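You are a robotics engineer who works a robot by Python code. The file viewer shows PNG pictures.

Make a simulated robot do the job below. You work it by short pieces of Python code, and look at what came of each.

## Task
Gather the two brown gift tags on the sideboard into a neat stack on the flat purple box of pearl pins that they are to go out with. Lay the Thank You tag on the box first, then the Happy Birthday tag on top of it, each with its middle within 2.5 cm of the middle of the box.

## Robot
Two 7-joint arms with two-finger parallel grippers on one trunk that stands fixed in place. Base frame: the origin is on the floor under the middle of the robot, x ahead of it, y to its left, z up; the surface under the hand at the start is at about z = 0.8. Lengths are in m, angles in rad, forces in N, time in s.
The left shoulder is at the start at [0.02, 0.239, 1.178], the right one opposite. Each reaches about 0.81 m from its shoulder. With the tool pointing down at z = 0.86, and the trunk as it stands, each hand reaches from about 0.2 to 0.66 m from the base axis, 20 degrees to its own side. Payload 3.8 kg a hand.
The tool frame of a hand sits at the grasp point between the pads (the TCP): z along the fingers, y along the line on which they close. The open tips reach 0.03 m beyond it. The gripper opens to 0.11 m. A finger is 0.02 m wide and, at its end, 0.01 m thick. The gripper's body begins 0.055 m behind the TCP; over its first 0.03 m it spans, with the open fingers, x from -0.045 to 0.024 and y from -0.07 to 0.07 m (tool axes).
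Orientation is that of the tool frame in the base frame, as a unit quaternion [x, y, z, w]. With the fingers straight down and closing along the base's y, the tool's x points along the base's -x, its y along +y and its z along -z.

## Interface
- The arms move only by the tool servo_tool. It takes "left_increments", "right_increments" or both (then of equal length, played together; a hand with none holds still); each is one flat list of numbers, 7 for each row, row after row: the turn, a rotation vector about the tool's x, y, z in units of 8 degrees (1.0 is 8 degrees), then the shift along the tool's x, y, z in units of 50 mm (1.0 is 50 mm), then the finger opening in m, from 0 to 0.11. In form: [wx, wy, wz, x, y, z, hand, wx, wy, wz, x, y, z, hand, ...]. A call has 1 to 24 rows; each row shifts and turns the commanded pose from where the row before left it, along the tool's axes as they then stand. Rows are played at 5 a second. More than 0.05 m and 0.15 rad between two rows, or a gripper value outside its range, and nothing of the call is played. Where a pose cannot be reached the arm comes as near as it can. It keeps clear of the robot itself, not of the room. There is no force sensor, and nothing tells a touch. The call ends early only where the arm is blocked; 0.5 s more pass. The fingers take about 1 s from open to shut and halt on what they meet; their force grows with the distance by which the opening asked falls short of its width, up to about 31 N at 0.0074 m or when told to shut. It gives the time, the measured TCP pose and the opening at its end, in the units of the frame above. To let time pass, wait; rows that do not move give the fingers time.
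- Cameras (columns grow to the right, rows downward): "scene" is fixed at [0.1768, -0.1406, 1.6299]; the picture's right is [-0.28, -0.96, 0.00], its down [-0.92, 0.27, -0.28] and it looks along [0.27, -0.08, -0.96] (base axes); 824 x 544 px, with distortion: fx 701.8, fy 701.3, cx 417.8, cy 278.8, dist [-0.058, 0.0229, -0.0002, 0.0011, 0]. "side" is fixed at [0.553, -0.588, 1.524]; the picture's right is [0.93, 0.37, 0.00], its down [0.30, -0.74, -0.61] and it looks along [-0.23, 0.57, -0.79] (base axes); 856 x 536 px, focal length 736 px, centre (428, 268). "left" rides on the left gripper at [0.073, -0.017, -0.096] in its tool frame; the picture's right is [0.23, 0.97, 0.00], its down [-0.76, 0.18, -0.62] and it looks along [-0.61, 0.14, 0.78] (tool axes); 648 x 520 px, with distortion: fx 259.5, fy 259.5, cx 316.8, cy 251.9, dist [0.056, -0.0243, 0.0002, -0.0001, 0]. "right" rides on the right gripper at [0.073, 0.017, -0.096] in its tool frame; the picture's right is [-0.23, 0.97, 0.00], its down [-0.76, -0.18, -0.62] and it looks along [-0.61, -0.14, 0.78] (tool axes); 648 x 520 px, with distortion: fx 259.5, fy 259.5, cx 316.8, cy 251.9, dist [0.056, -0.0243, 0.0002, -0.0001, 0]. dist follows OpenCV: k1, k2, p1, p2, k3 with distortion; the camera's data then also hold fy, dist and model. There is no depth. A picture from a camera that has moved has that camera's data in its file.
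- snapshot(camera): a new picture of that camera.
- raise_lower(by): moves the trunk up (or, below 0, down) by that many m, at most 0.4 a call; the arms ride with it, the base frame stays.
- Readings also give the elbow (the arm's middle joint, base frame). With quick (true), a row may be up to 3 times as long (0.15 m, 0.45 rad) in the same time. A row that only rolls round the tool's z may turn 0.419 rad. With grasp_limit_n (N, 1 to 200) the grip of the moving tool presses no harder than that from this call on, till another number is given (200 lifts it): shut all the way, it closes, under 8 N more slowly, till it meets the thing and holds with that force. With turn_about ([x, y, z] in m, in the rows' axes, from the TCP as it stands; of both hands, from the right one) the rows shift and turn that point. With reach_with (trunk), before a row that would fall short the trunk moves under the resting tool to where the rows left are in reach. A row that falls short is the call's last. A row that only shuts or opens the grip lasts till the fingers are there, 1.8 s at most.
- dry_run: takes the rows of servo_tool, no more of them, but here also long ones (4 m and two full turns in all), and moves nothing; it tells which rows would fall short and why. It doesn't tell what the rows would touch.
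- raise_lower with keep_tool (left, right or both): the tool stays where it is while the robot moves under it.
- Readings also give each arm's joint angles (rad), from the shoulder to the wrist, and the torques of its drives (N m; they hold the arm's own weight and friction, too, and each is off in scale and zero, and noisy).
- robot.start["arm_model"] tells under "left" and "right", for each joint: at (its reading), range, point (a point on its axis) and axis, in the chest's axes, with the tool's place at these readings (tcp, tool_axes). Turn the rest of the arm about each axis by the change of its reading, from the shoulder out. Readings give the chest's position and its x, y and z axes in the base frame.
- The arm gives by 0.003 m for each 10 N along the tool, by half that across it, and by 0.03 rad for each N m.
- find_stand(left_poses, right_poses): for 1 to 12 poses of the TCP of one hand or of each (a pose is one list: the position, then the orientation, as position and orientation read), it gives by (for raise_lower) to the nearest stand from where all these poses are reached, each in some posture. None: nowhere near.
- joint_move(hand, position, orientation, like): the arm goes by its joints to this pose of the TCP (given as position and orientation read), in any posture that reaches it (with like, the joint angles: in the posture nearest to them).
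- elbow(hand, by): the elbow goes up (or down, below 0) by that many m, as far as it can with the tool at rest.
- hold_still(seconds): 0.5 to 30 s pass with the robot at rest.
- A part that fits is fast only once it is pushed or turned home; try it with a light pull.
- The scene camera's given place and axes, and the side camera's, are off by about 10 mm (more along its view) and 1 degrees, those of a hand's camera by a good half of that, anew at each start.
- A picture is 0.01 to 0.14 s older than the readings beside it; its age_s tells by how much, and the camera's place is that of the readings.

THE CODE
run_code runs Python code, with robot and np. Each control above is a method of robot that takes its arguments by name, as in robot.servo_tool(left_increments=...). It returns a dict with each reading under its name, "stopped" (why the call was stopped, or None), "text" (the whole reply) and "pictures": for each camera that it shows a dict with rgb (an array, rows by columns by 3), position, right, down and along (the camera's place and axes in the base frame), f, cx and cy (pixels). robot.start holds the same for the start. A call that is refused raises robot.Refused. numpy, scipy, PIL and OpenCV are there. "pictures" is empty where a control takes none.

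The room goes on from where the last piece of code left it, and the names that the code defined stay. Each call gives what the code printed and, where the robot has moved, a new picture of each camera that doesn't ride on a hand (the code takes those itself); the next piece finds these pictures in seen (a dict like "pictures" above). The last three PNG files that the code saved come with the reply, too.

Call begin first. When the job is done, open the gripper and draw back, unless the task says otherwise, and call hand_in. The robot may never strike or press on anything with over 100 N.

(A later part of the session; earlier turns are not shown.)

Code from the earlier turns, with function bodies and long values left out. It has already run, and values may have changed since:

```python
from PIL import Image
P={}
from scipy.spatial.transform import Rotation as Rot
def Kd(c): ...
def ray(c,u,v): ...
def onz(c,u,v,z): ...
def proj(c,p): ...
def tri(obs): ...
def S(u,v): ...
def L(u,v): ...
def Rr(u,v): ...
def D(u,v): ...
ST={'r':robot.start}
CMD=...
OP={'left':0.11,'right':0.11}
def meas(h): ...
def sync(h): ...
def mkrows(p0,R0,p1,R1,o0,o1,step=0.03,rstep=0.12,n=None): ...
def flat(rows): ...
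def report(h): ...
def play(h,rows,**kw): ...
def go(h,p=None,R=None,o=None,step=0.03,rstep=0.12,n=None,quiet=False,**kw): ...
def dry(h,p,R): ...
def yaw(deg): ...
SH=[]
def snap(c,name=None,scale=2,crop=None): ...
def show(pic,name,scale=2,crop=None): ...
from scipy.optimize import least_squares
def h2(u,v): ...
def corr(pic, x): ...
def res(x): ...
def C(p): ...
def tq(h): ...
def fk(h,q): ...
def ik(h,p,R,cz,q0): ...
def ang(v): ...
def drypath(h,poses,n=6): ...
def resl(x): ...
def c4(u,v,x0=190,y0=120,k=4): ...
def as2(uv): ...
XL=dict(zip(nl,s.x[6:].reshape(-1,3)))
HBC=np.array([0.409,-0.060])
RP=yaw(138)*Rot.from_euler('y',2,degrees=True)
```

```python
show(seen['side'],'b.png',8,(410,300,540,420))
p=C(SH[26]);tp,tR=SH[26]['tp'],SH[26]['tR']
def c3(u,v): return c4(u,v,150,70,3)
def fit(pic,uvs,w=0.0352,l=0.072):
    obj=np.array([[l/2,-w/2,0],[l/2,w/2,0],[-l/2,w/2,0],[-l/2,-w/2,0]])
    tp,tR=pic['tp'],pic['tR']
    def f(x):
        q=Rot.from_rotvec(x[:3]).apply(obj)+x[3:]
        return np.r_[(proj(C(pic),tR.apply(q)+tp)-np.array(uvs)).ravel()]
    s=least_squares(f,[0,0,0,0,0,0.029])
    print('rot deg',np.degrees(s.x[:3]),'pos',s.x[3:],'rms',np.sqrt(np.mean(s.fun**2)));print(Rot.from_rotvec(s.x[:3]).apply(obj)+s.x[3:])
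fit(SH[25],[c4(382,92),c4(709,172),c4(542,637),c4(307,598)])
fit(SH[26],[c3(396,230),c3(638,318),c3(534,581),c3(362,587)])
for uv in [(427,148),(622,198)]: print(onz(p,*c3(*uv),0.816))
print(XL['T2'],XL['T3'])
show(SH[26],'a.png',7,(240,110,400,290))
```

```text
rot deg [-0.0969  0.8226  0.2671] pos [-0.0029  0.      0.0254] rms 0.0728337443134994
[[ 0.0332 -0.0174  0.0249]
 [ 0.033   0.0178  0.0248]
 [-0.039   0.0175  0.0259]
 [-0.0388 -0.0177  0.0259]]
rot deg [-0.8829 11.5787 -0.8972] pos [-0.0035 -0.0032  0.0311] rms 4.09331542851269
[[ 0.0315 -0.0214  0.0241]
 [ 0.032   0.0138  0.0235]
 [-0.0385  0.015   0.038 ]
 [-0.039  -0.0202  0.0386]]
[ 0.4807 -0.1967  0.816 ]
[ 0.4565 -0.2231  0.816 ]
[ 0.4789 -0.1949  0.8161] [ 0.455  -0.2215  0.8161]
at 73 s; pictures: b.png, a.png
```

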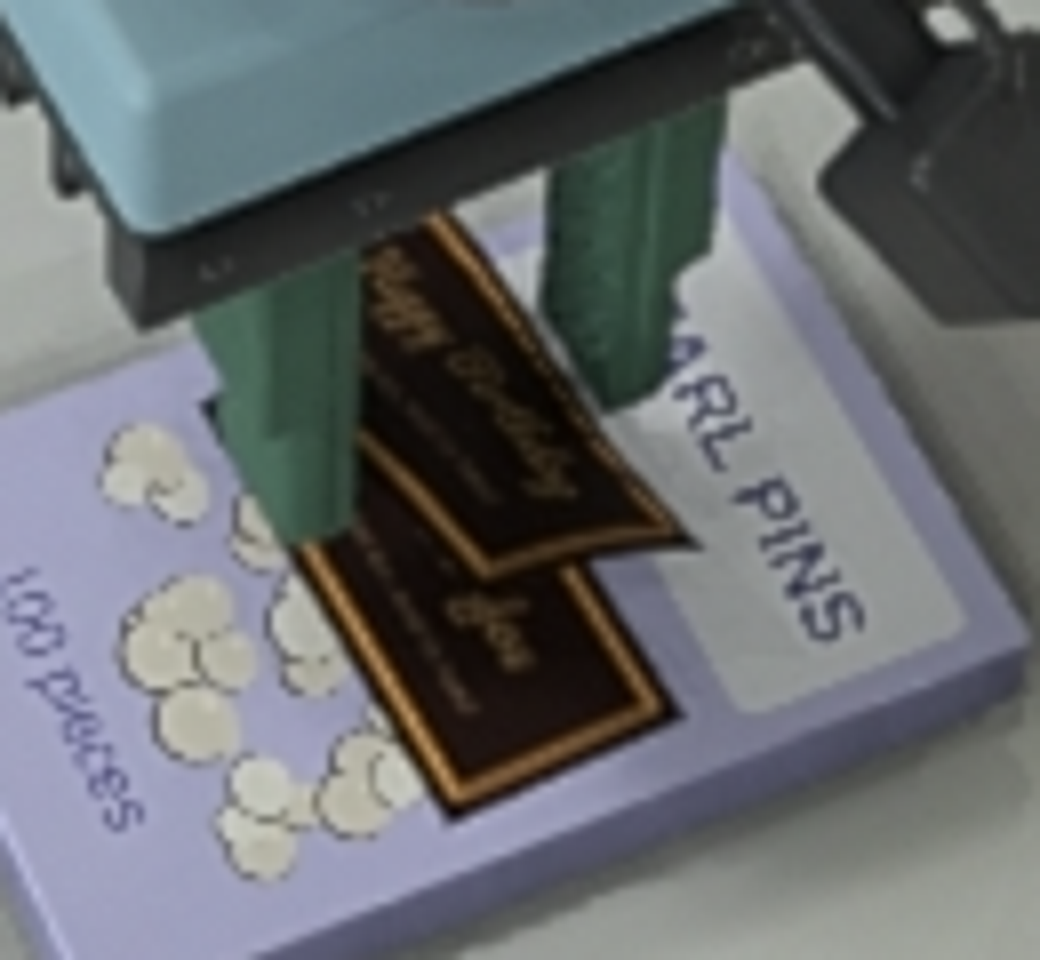

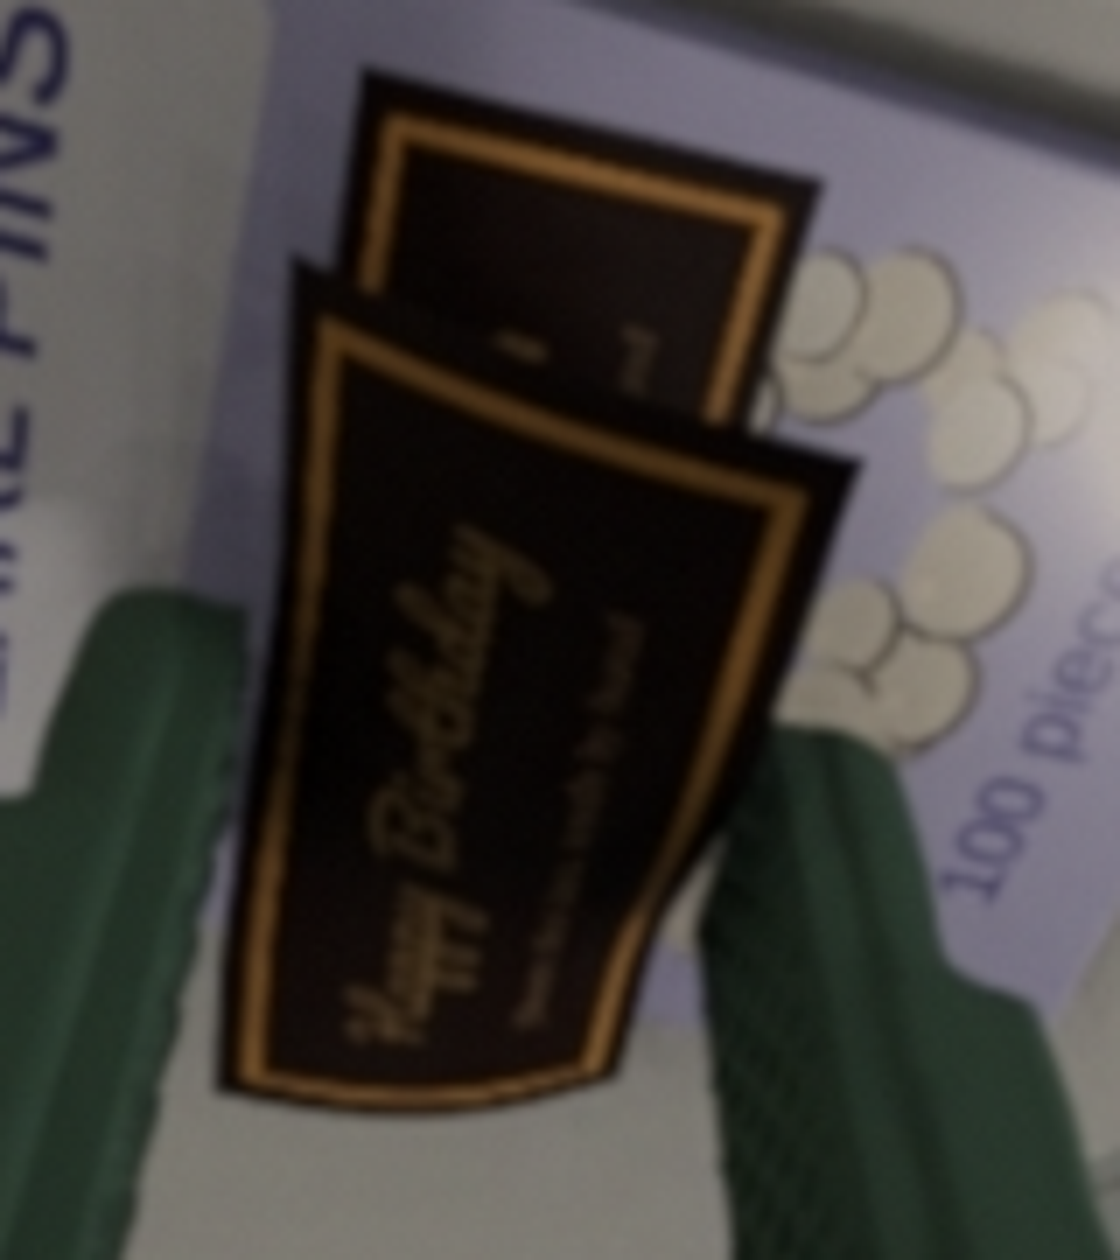

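```python
go('left',[0.442,-0.1845,0.853],step=0.007)
e=meas('left')[0][2]-0.853
go('left',[0.442,-0.1845,0.8478-e],step=0.003);print(tq('left'))
snap('left','a.png',5,(220,100,420,300));
```

```text
left t=74.1 p [ 0.442  -0.1854  0.8555] err mm [ 0.  -0.9  2.5] rot err [0.001 0.    0.001] open 0.0363 stop None
left t=74.9 p [ 0.4435 -0.1858  0.8477] err mm [ 1.5 -1.3  2.4] rot err [0.003 0.002 0.001] open 0.0363 stop None
[17.63  1.2   5.1  -0.3   0.01  0.14 -0.08]
shot 27 left
at 75 s; pictures: scene, side, a.png
```

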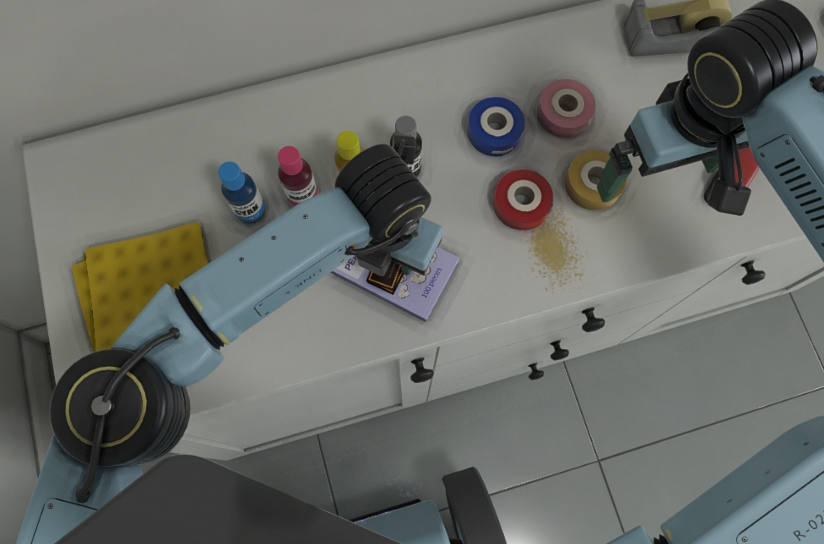

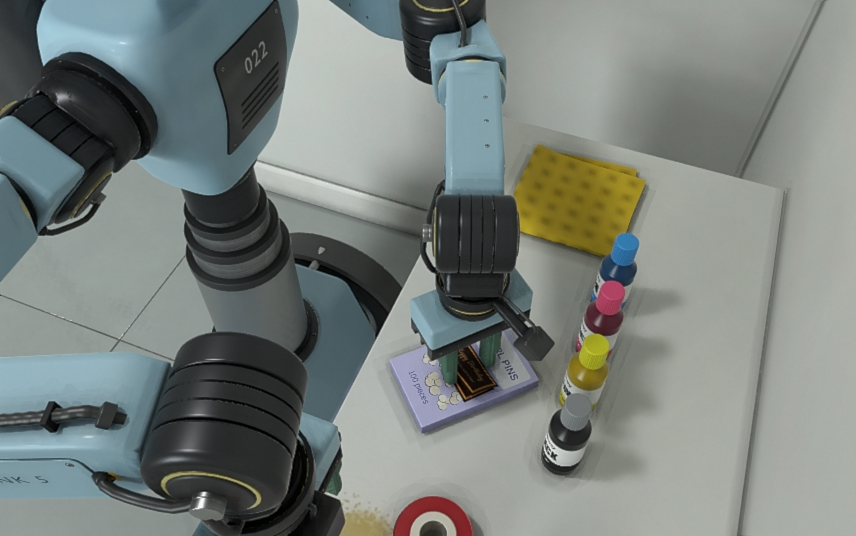

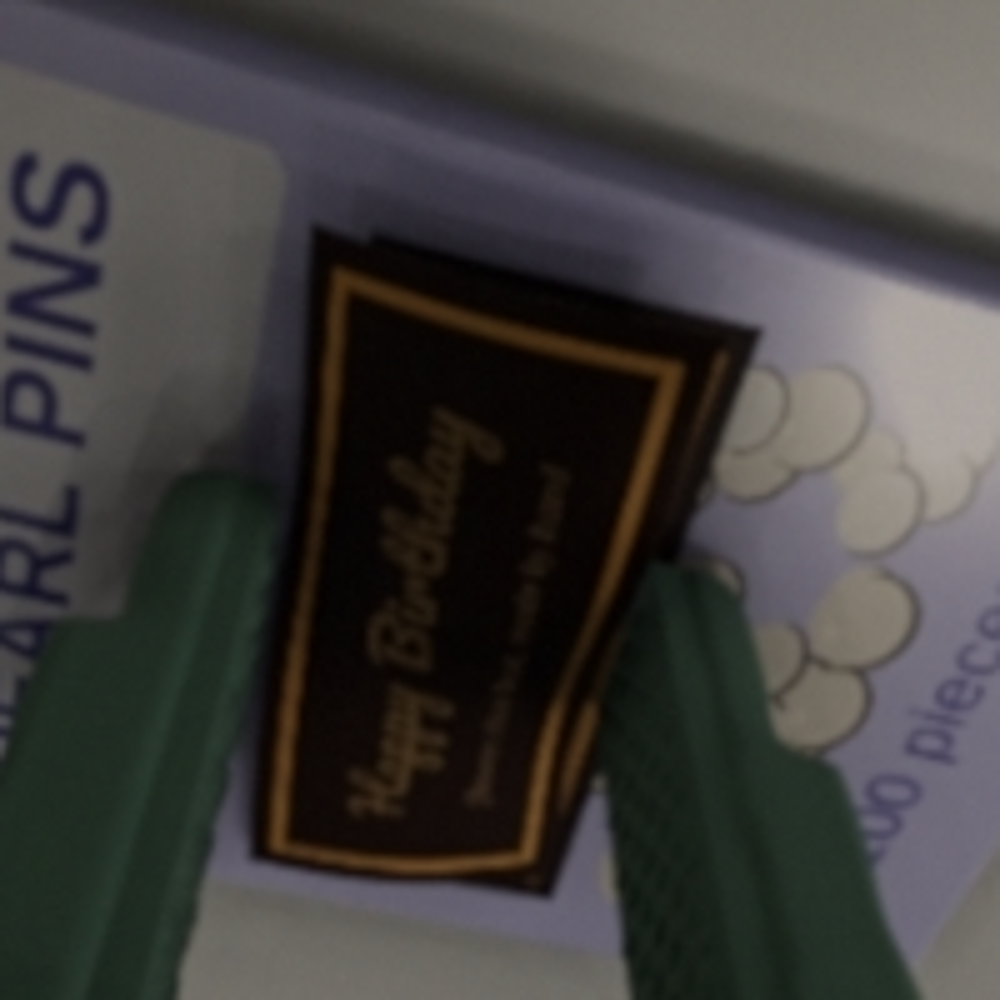

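```python
go('left',CMD['left'][0]+[-0.0020,-0.0015,0])
snap('left','a.png',5,(220,100,420,300))
go('left',o=0.040,n=1)
go('left',o=0.050,n=1)
ST['r']=robot.hold_still(seconds=0.8)
snap('left','b.png',5,(220,100,420,300));
```

```text
left t=75.4 p [ 0.4415 -0.1867  0.8458] err mm [ 1.5 -0.7  0.5] rot err [0.003 0.002 0.001] open 0.0363 stop None
shot 28 left
left t=76.0 p [ 0.4414 -0.1868  0.8458] err mm [ 1.4 -0.8  0.5] rot err [0.003 0.002 0.001] open 0.0406 stop None
left t=76.6 p [ 0.4415 -0.1868  0.8458] err mm [ 1.5 -0.8  0.5] rot err [0.003 0.002 0.001] open 0.0501 stop None
shot 29 left
at 77 s; pictures: scene, side, a.png, b.png
```

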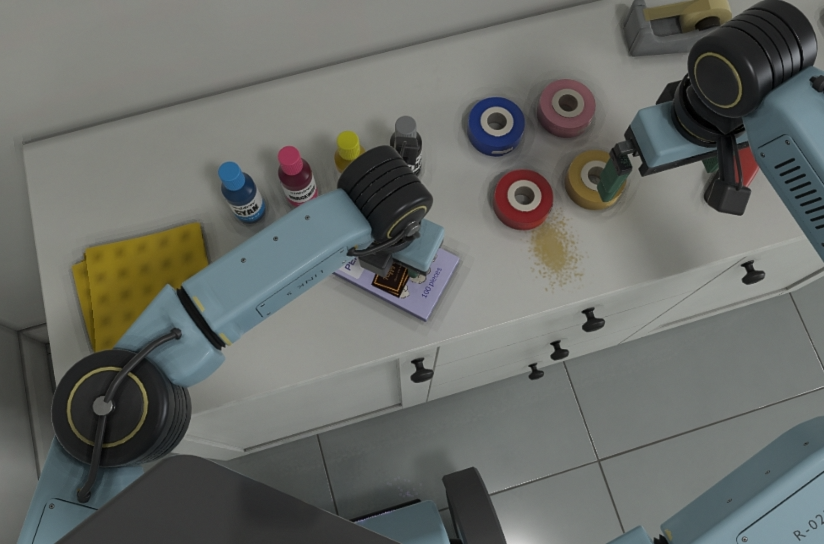

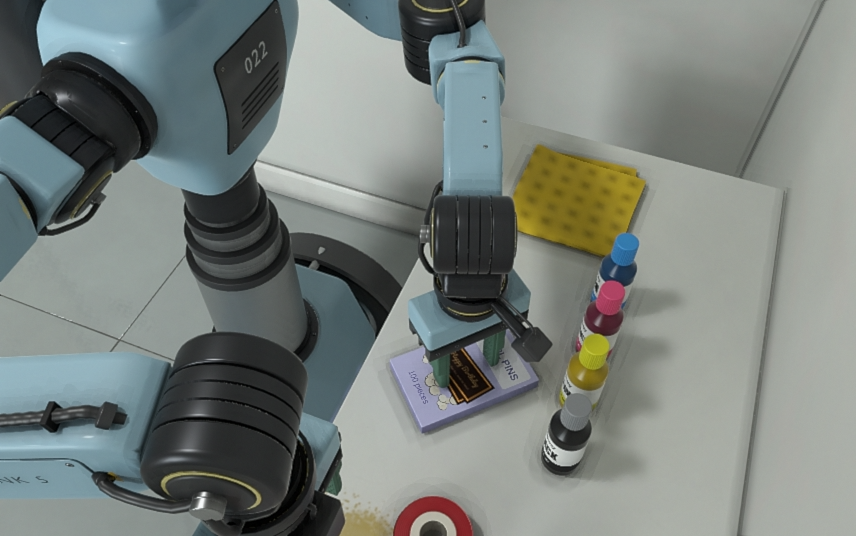

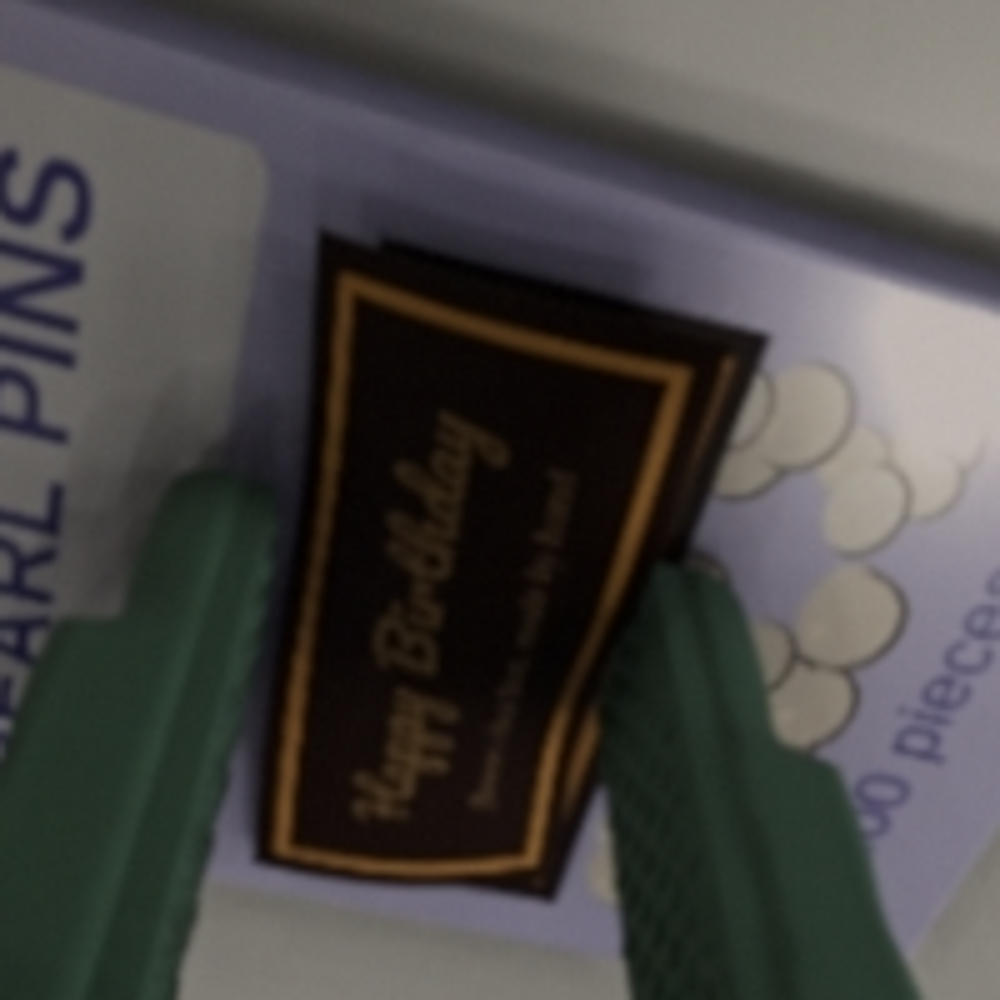

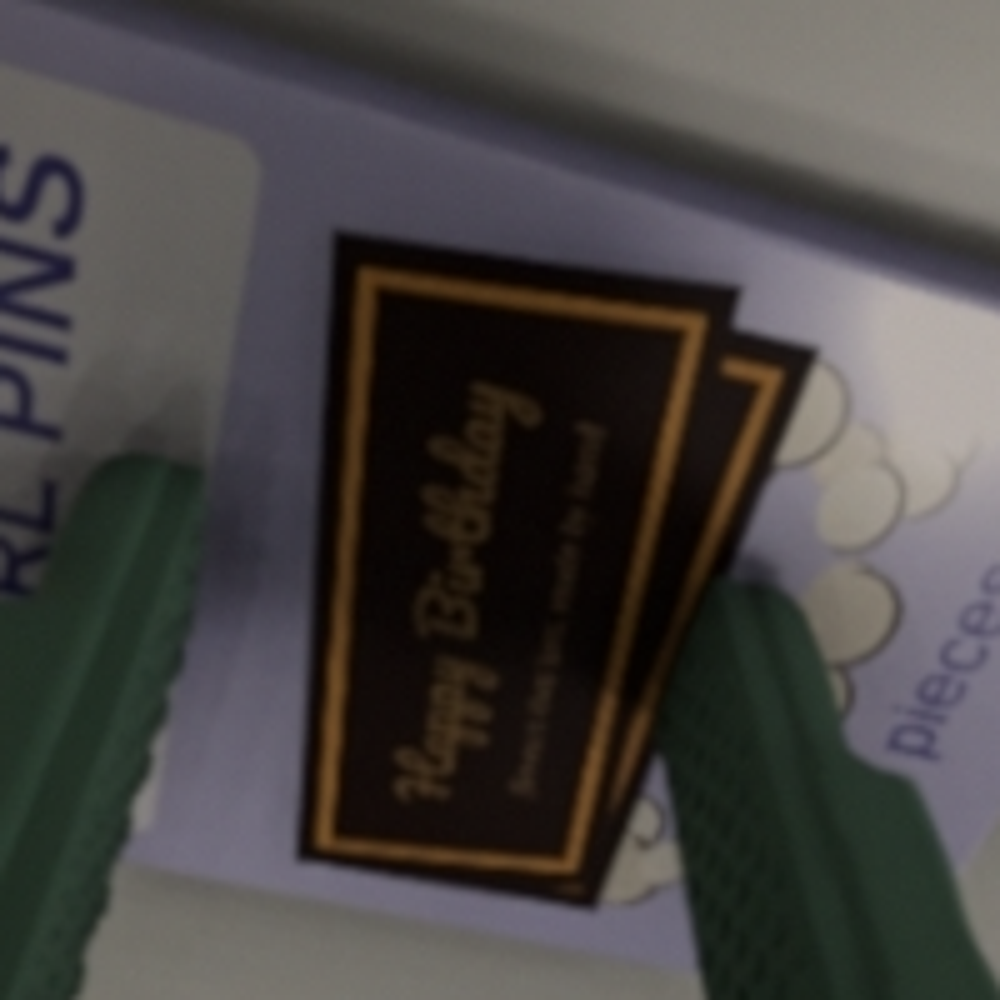

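```python
go('left',CMD['left'][0]+[0,0,0.008],step=0.002)
go('left',[0.440,-0.186,0.875],step=0.008)
snap('left','a.png',4,(170,40,490,300));
```

```text
left t=78.5 p [ 0.4412 -0.1869  0.8552] err mm [ 1.2 -0.9  1.9] rot err [0.003 0.002 0.001] open 0.0501 stop None
left t=79.5 p [ 0.4399 -0.1864  0.8773] err mm [-0.1 -0.4  2.3] rot err [0.003 0.002 0.001] open 0.0501 stop None
shot 30 left
at 80 s; pictures: scene, side, a.png
```

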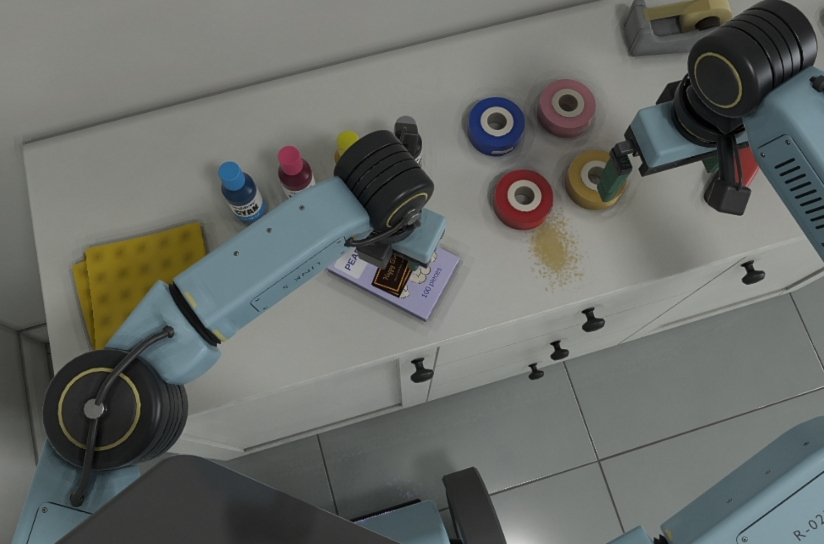

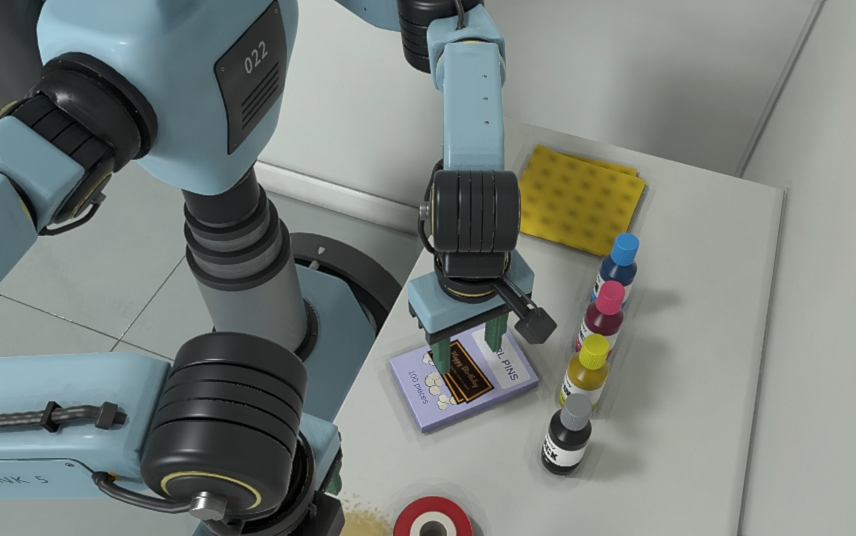

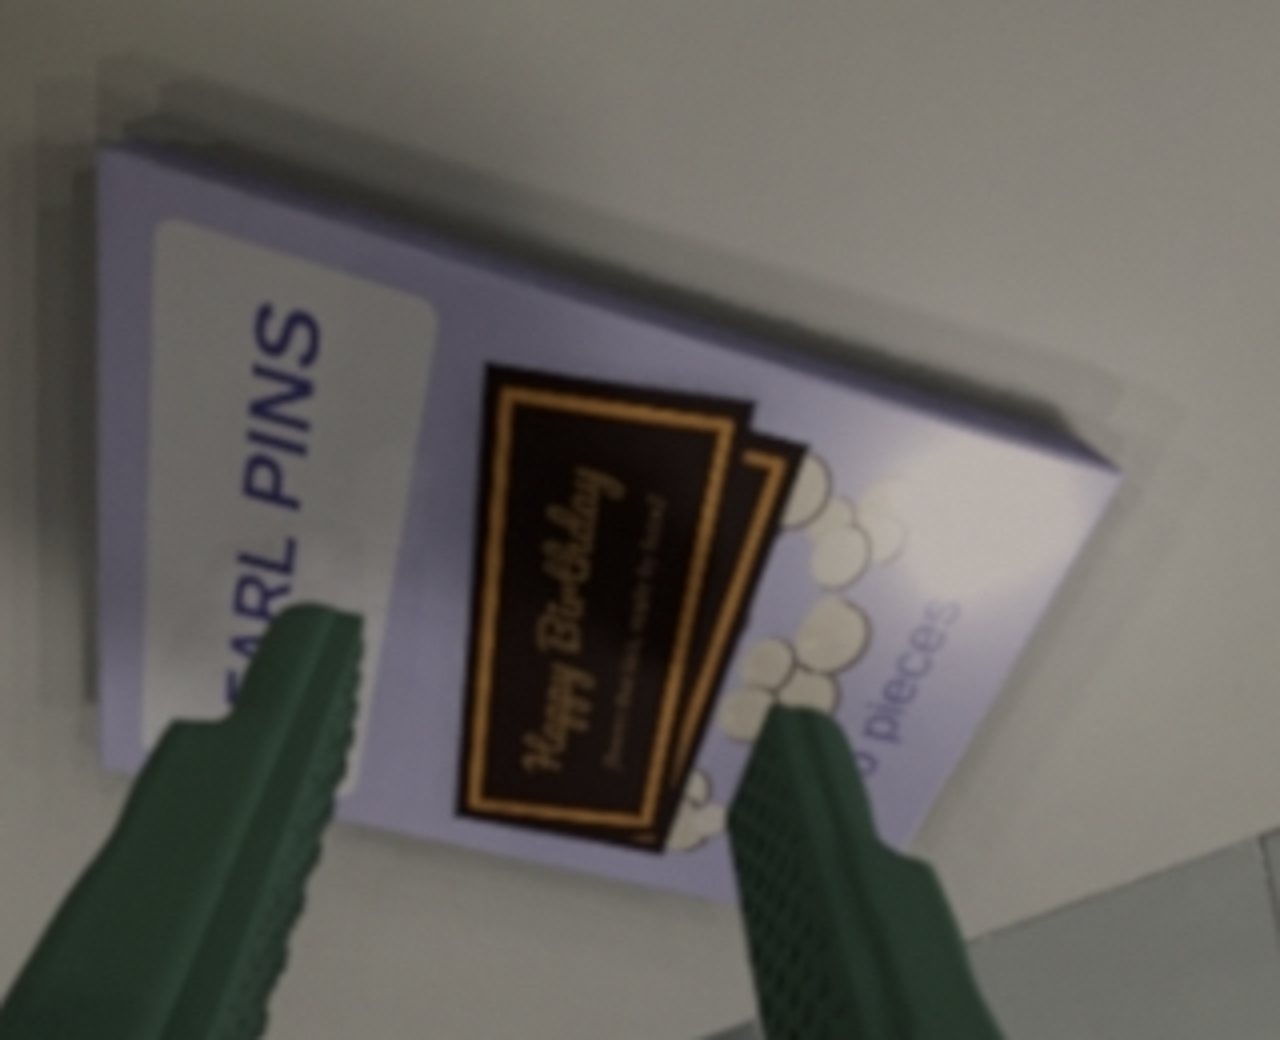

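```python
p=C(SH[30])
def cc(u,v): return onz(p,*c4(u,v,170,40,4),0.816)
hb=np.array([cc(454,815),cc(486,361),cc(757,402)])
t3,t4=cc(811,446),cc(663,856)
b1,b2,b4=cc(98,150),cc(1122,474),cc(103,766)
print('box',(b2+b4)/2,ang(b1-b4),ang(b2-b1))
print('HB',(hb[0]+hb[2])/2,ang(hb[1]-hb[0]))
d=(t3-t4)/np.linalg.norm(t3-t4);nrm=np.array([-d[1],d[0],0])
print('TY',(t3+t4)/2+nrm*0.018,ang(d))
```

```text
box [ 0.4399 -0.1856  0.816 ] -44.4 -134.8
HB [ 0.4386 -0.1878  0.816 ] -36.9
TY [ 0.4336 -0.1905  0.816 ] -42.9
at 80 s; pictures: none, as the robot has not moved
```

```python
go('left',[0.435,-0.18,0.98],yaw(138),step=0.025)
go('left',[0.40,0.12,1.02],yaw(0),0.11)
ST['r']=robot.raise_lower(by=0.15);sync('left');sync('right')
ST['r']=robot.hold_still(seconds=2.0)
a=snap('scene');b=snap('side')
show(b,'a.png',6,(380,305,550,445))
show(a,'b.png',6,(315,195,475,335))
im=np.concatenate([P['scene']['rgb'],a['rgb'],(P['scene']['rgb']//2+a['rgb']//2)],0);Image.fromarray(im).save('c.png')
def sp(pic,u,v,x0,y0): return onz(pic,*c4(u,v,x0,y0,6),0.816)
print(ST['r']['text'])
```

```text
left t=80.6 p [ 0.4392 -0.182   0.9347] err mm [  4.2  -2.  -45.3] rot err [-0.019 -0.016 -0.002] open 0.0501 stop None
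left t=85.2 p [0.4012 0.1182 0.9715] err mm [  1.2  -1.8 -48.5] rot err [-0.016 -0.018  0.002] open 0.1101 stop None
shot 31 scene
shot 32 side
clock: 89.5
left_position: [0.4016, 0.1188, 1.1211]
left_orientation: [-0.002, 1.0, -0.008, 0.008]
left_opening: 0.1101
left_joint angles: [1.799, 0.593, -1.429, 1.861, -1.319, 1.751, -1.831]
left_joint torques: [16.56, 0.27, 7.24, -1.37, -0.08, 0.05, -0.04]
left_elbow: [0.2958, 0.3951, 1.2452]
right_position: [0.4032, -0.4683, 1.1499]
right_orientation: [-0.003, 1.0, -0.003, 0.0]
right_opening: 0.1101
right_joint angles: [-0.66, 1.934, 0.908, 1.597, 1.861, -1.772, 0.311]
right_joint torques: [9.57, 10.34, 6.56, -1.25, 0.3, -0.18, -0.05]
right_elbow: [0.1194, -0.5318, 1.2723]
trunk travel left (down, up): [-0.275, 0.295]
chest position: [-0.0001, 0.0002, 1.1778]
chest axes: [[1.0, 0.0, 0.0], [0.0, 1.0, 0.0], [0.0, 0.0, 1.0]]
at 90 s; pictures: scene, side, a.png, b.png, c.png
```

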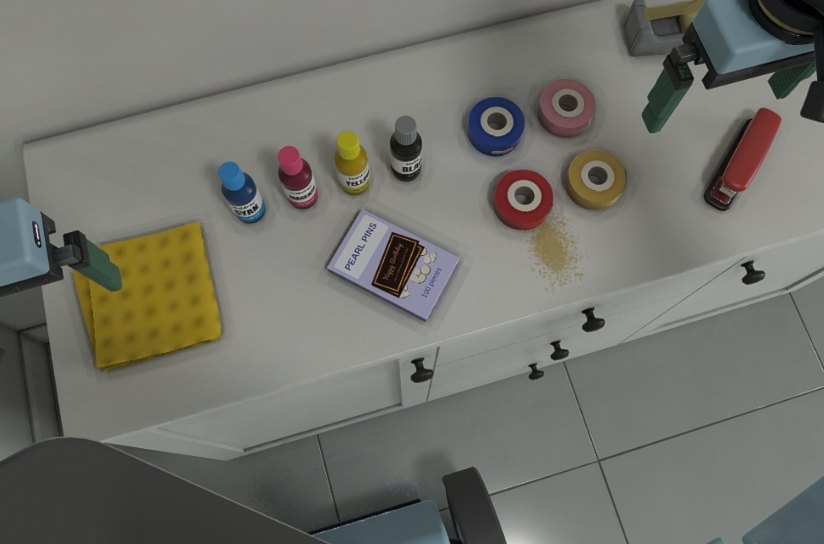

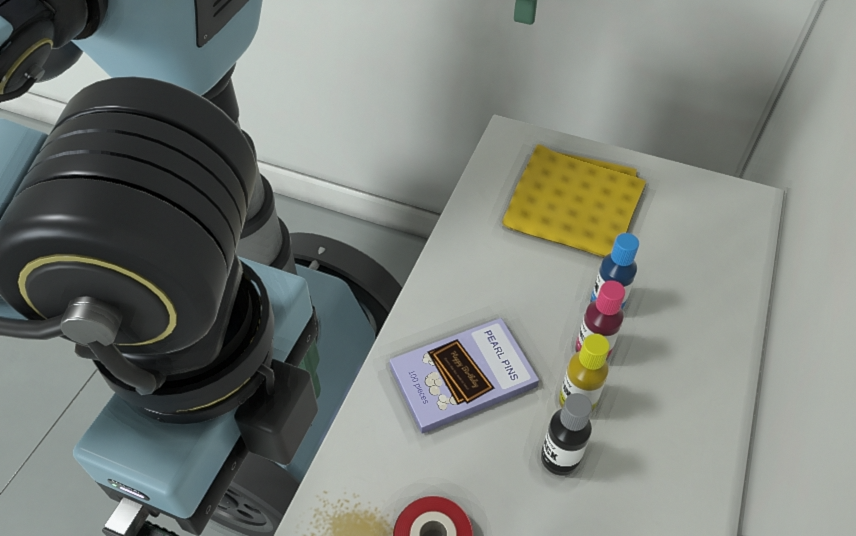

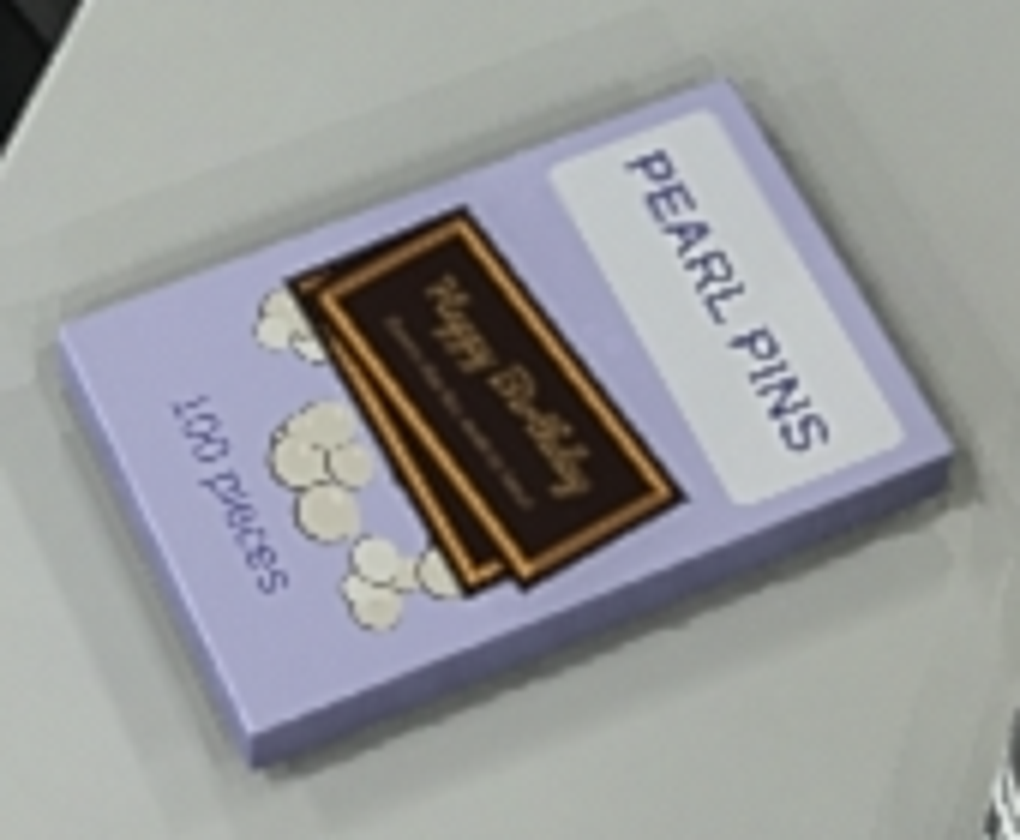

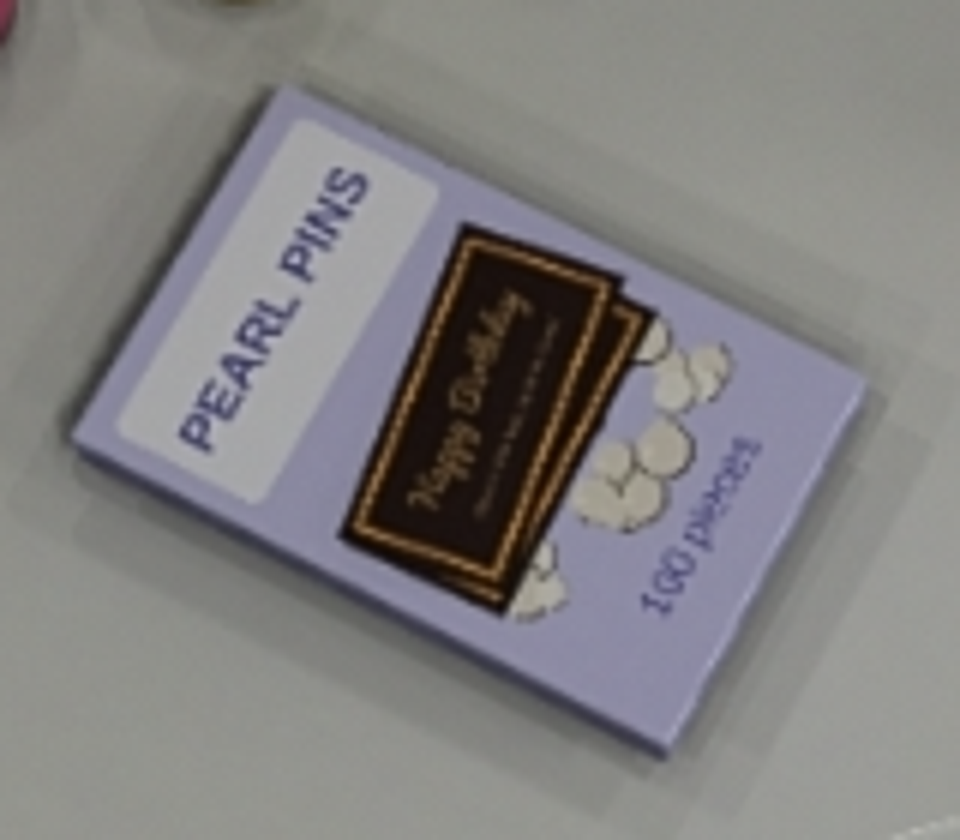

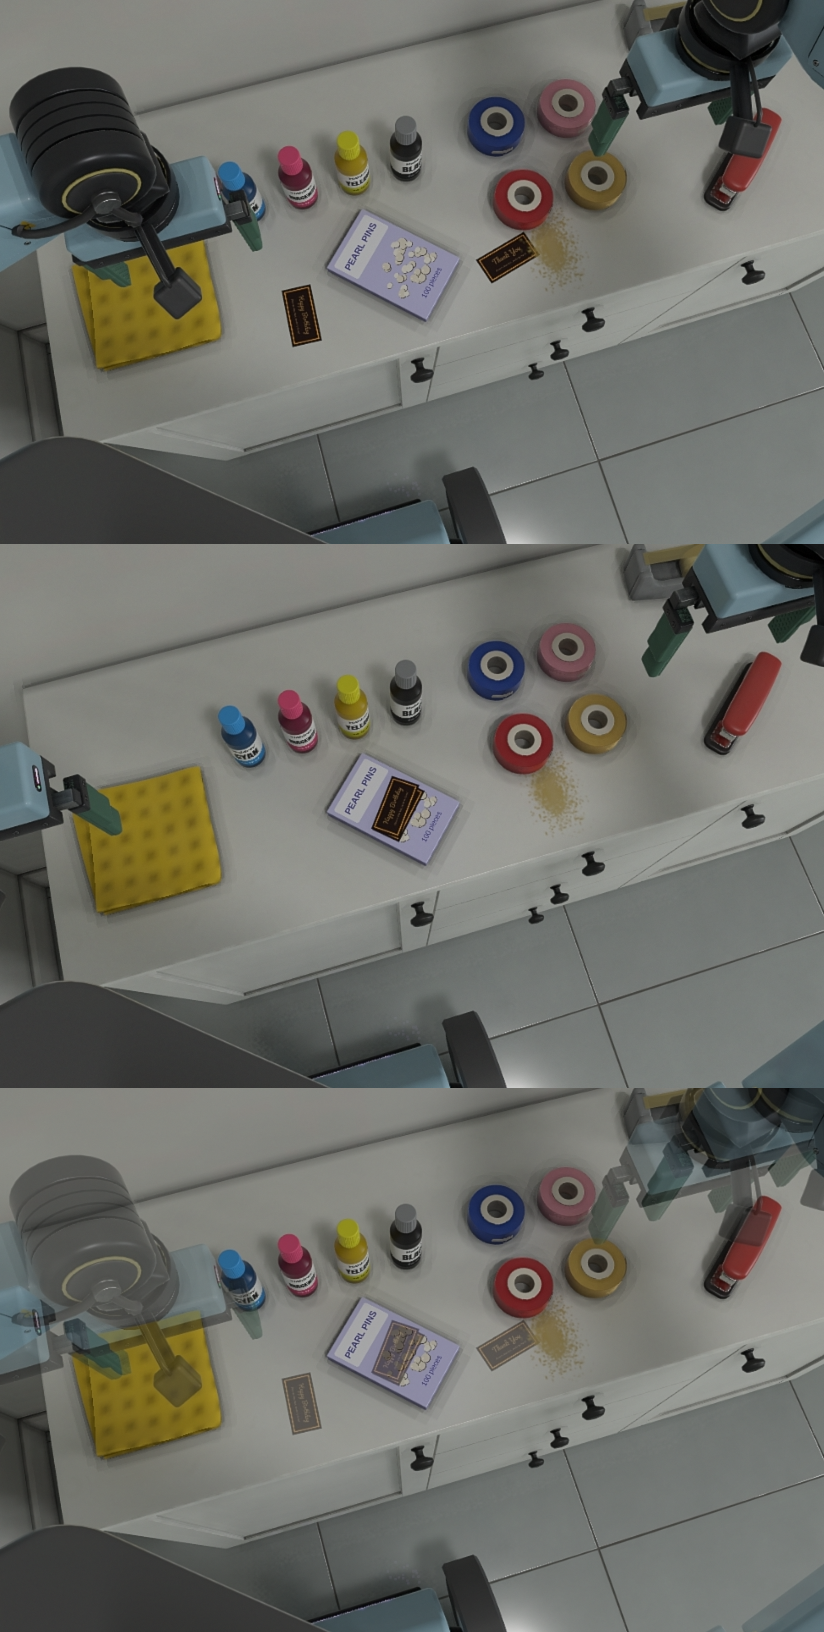

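Request:
hand_in()

```text
Handed in.
```

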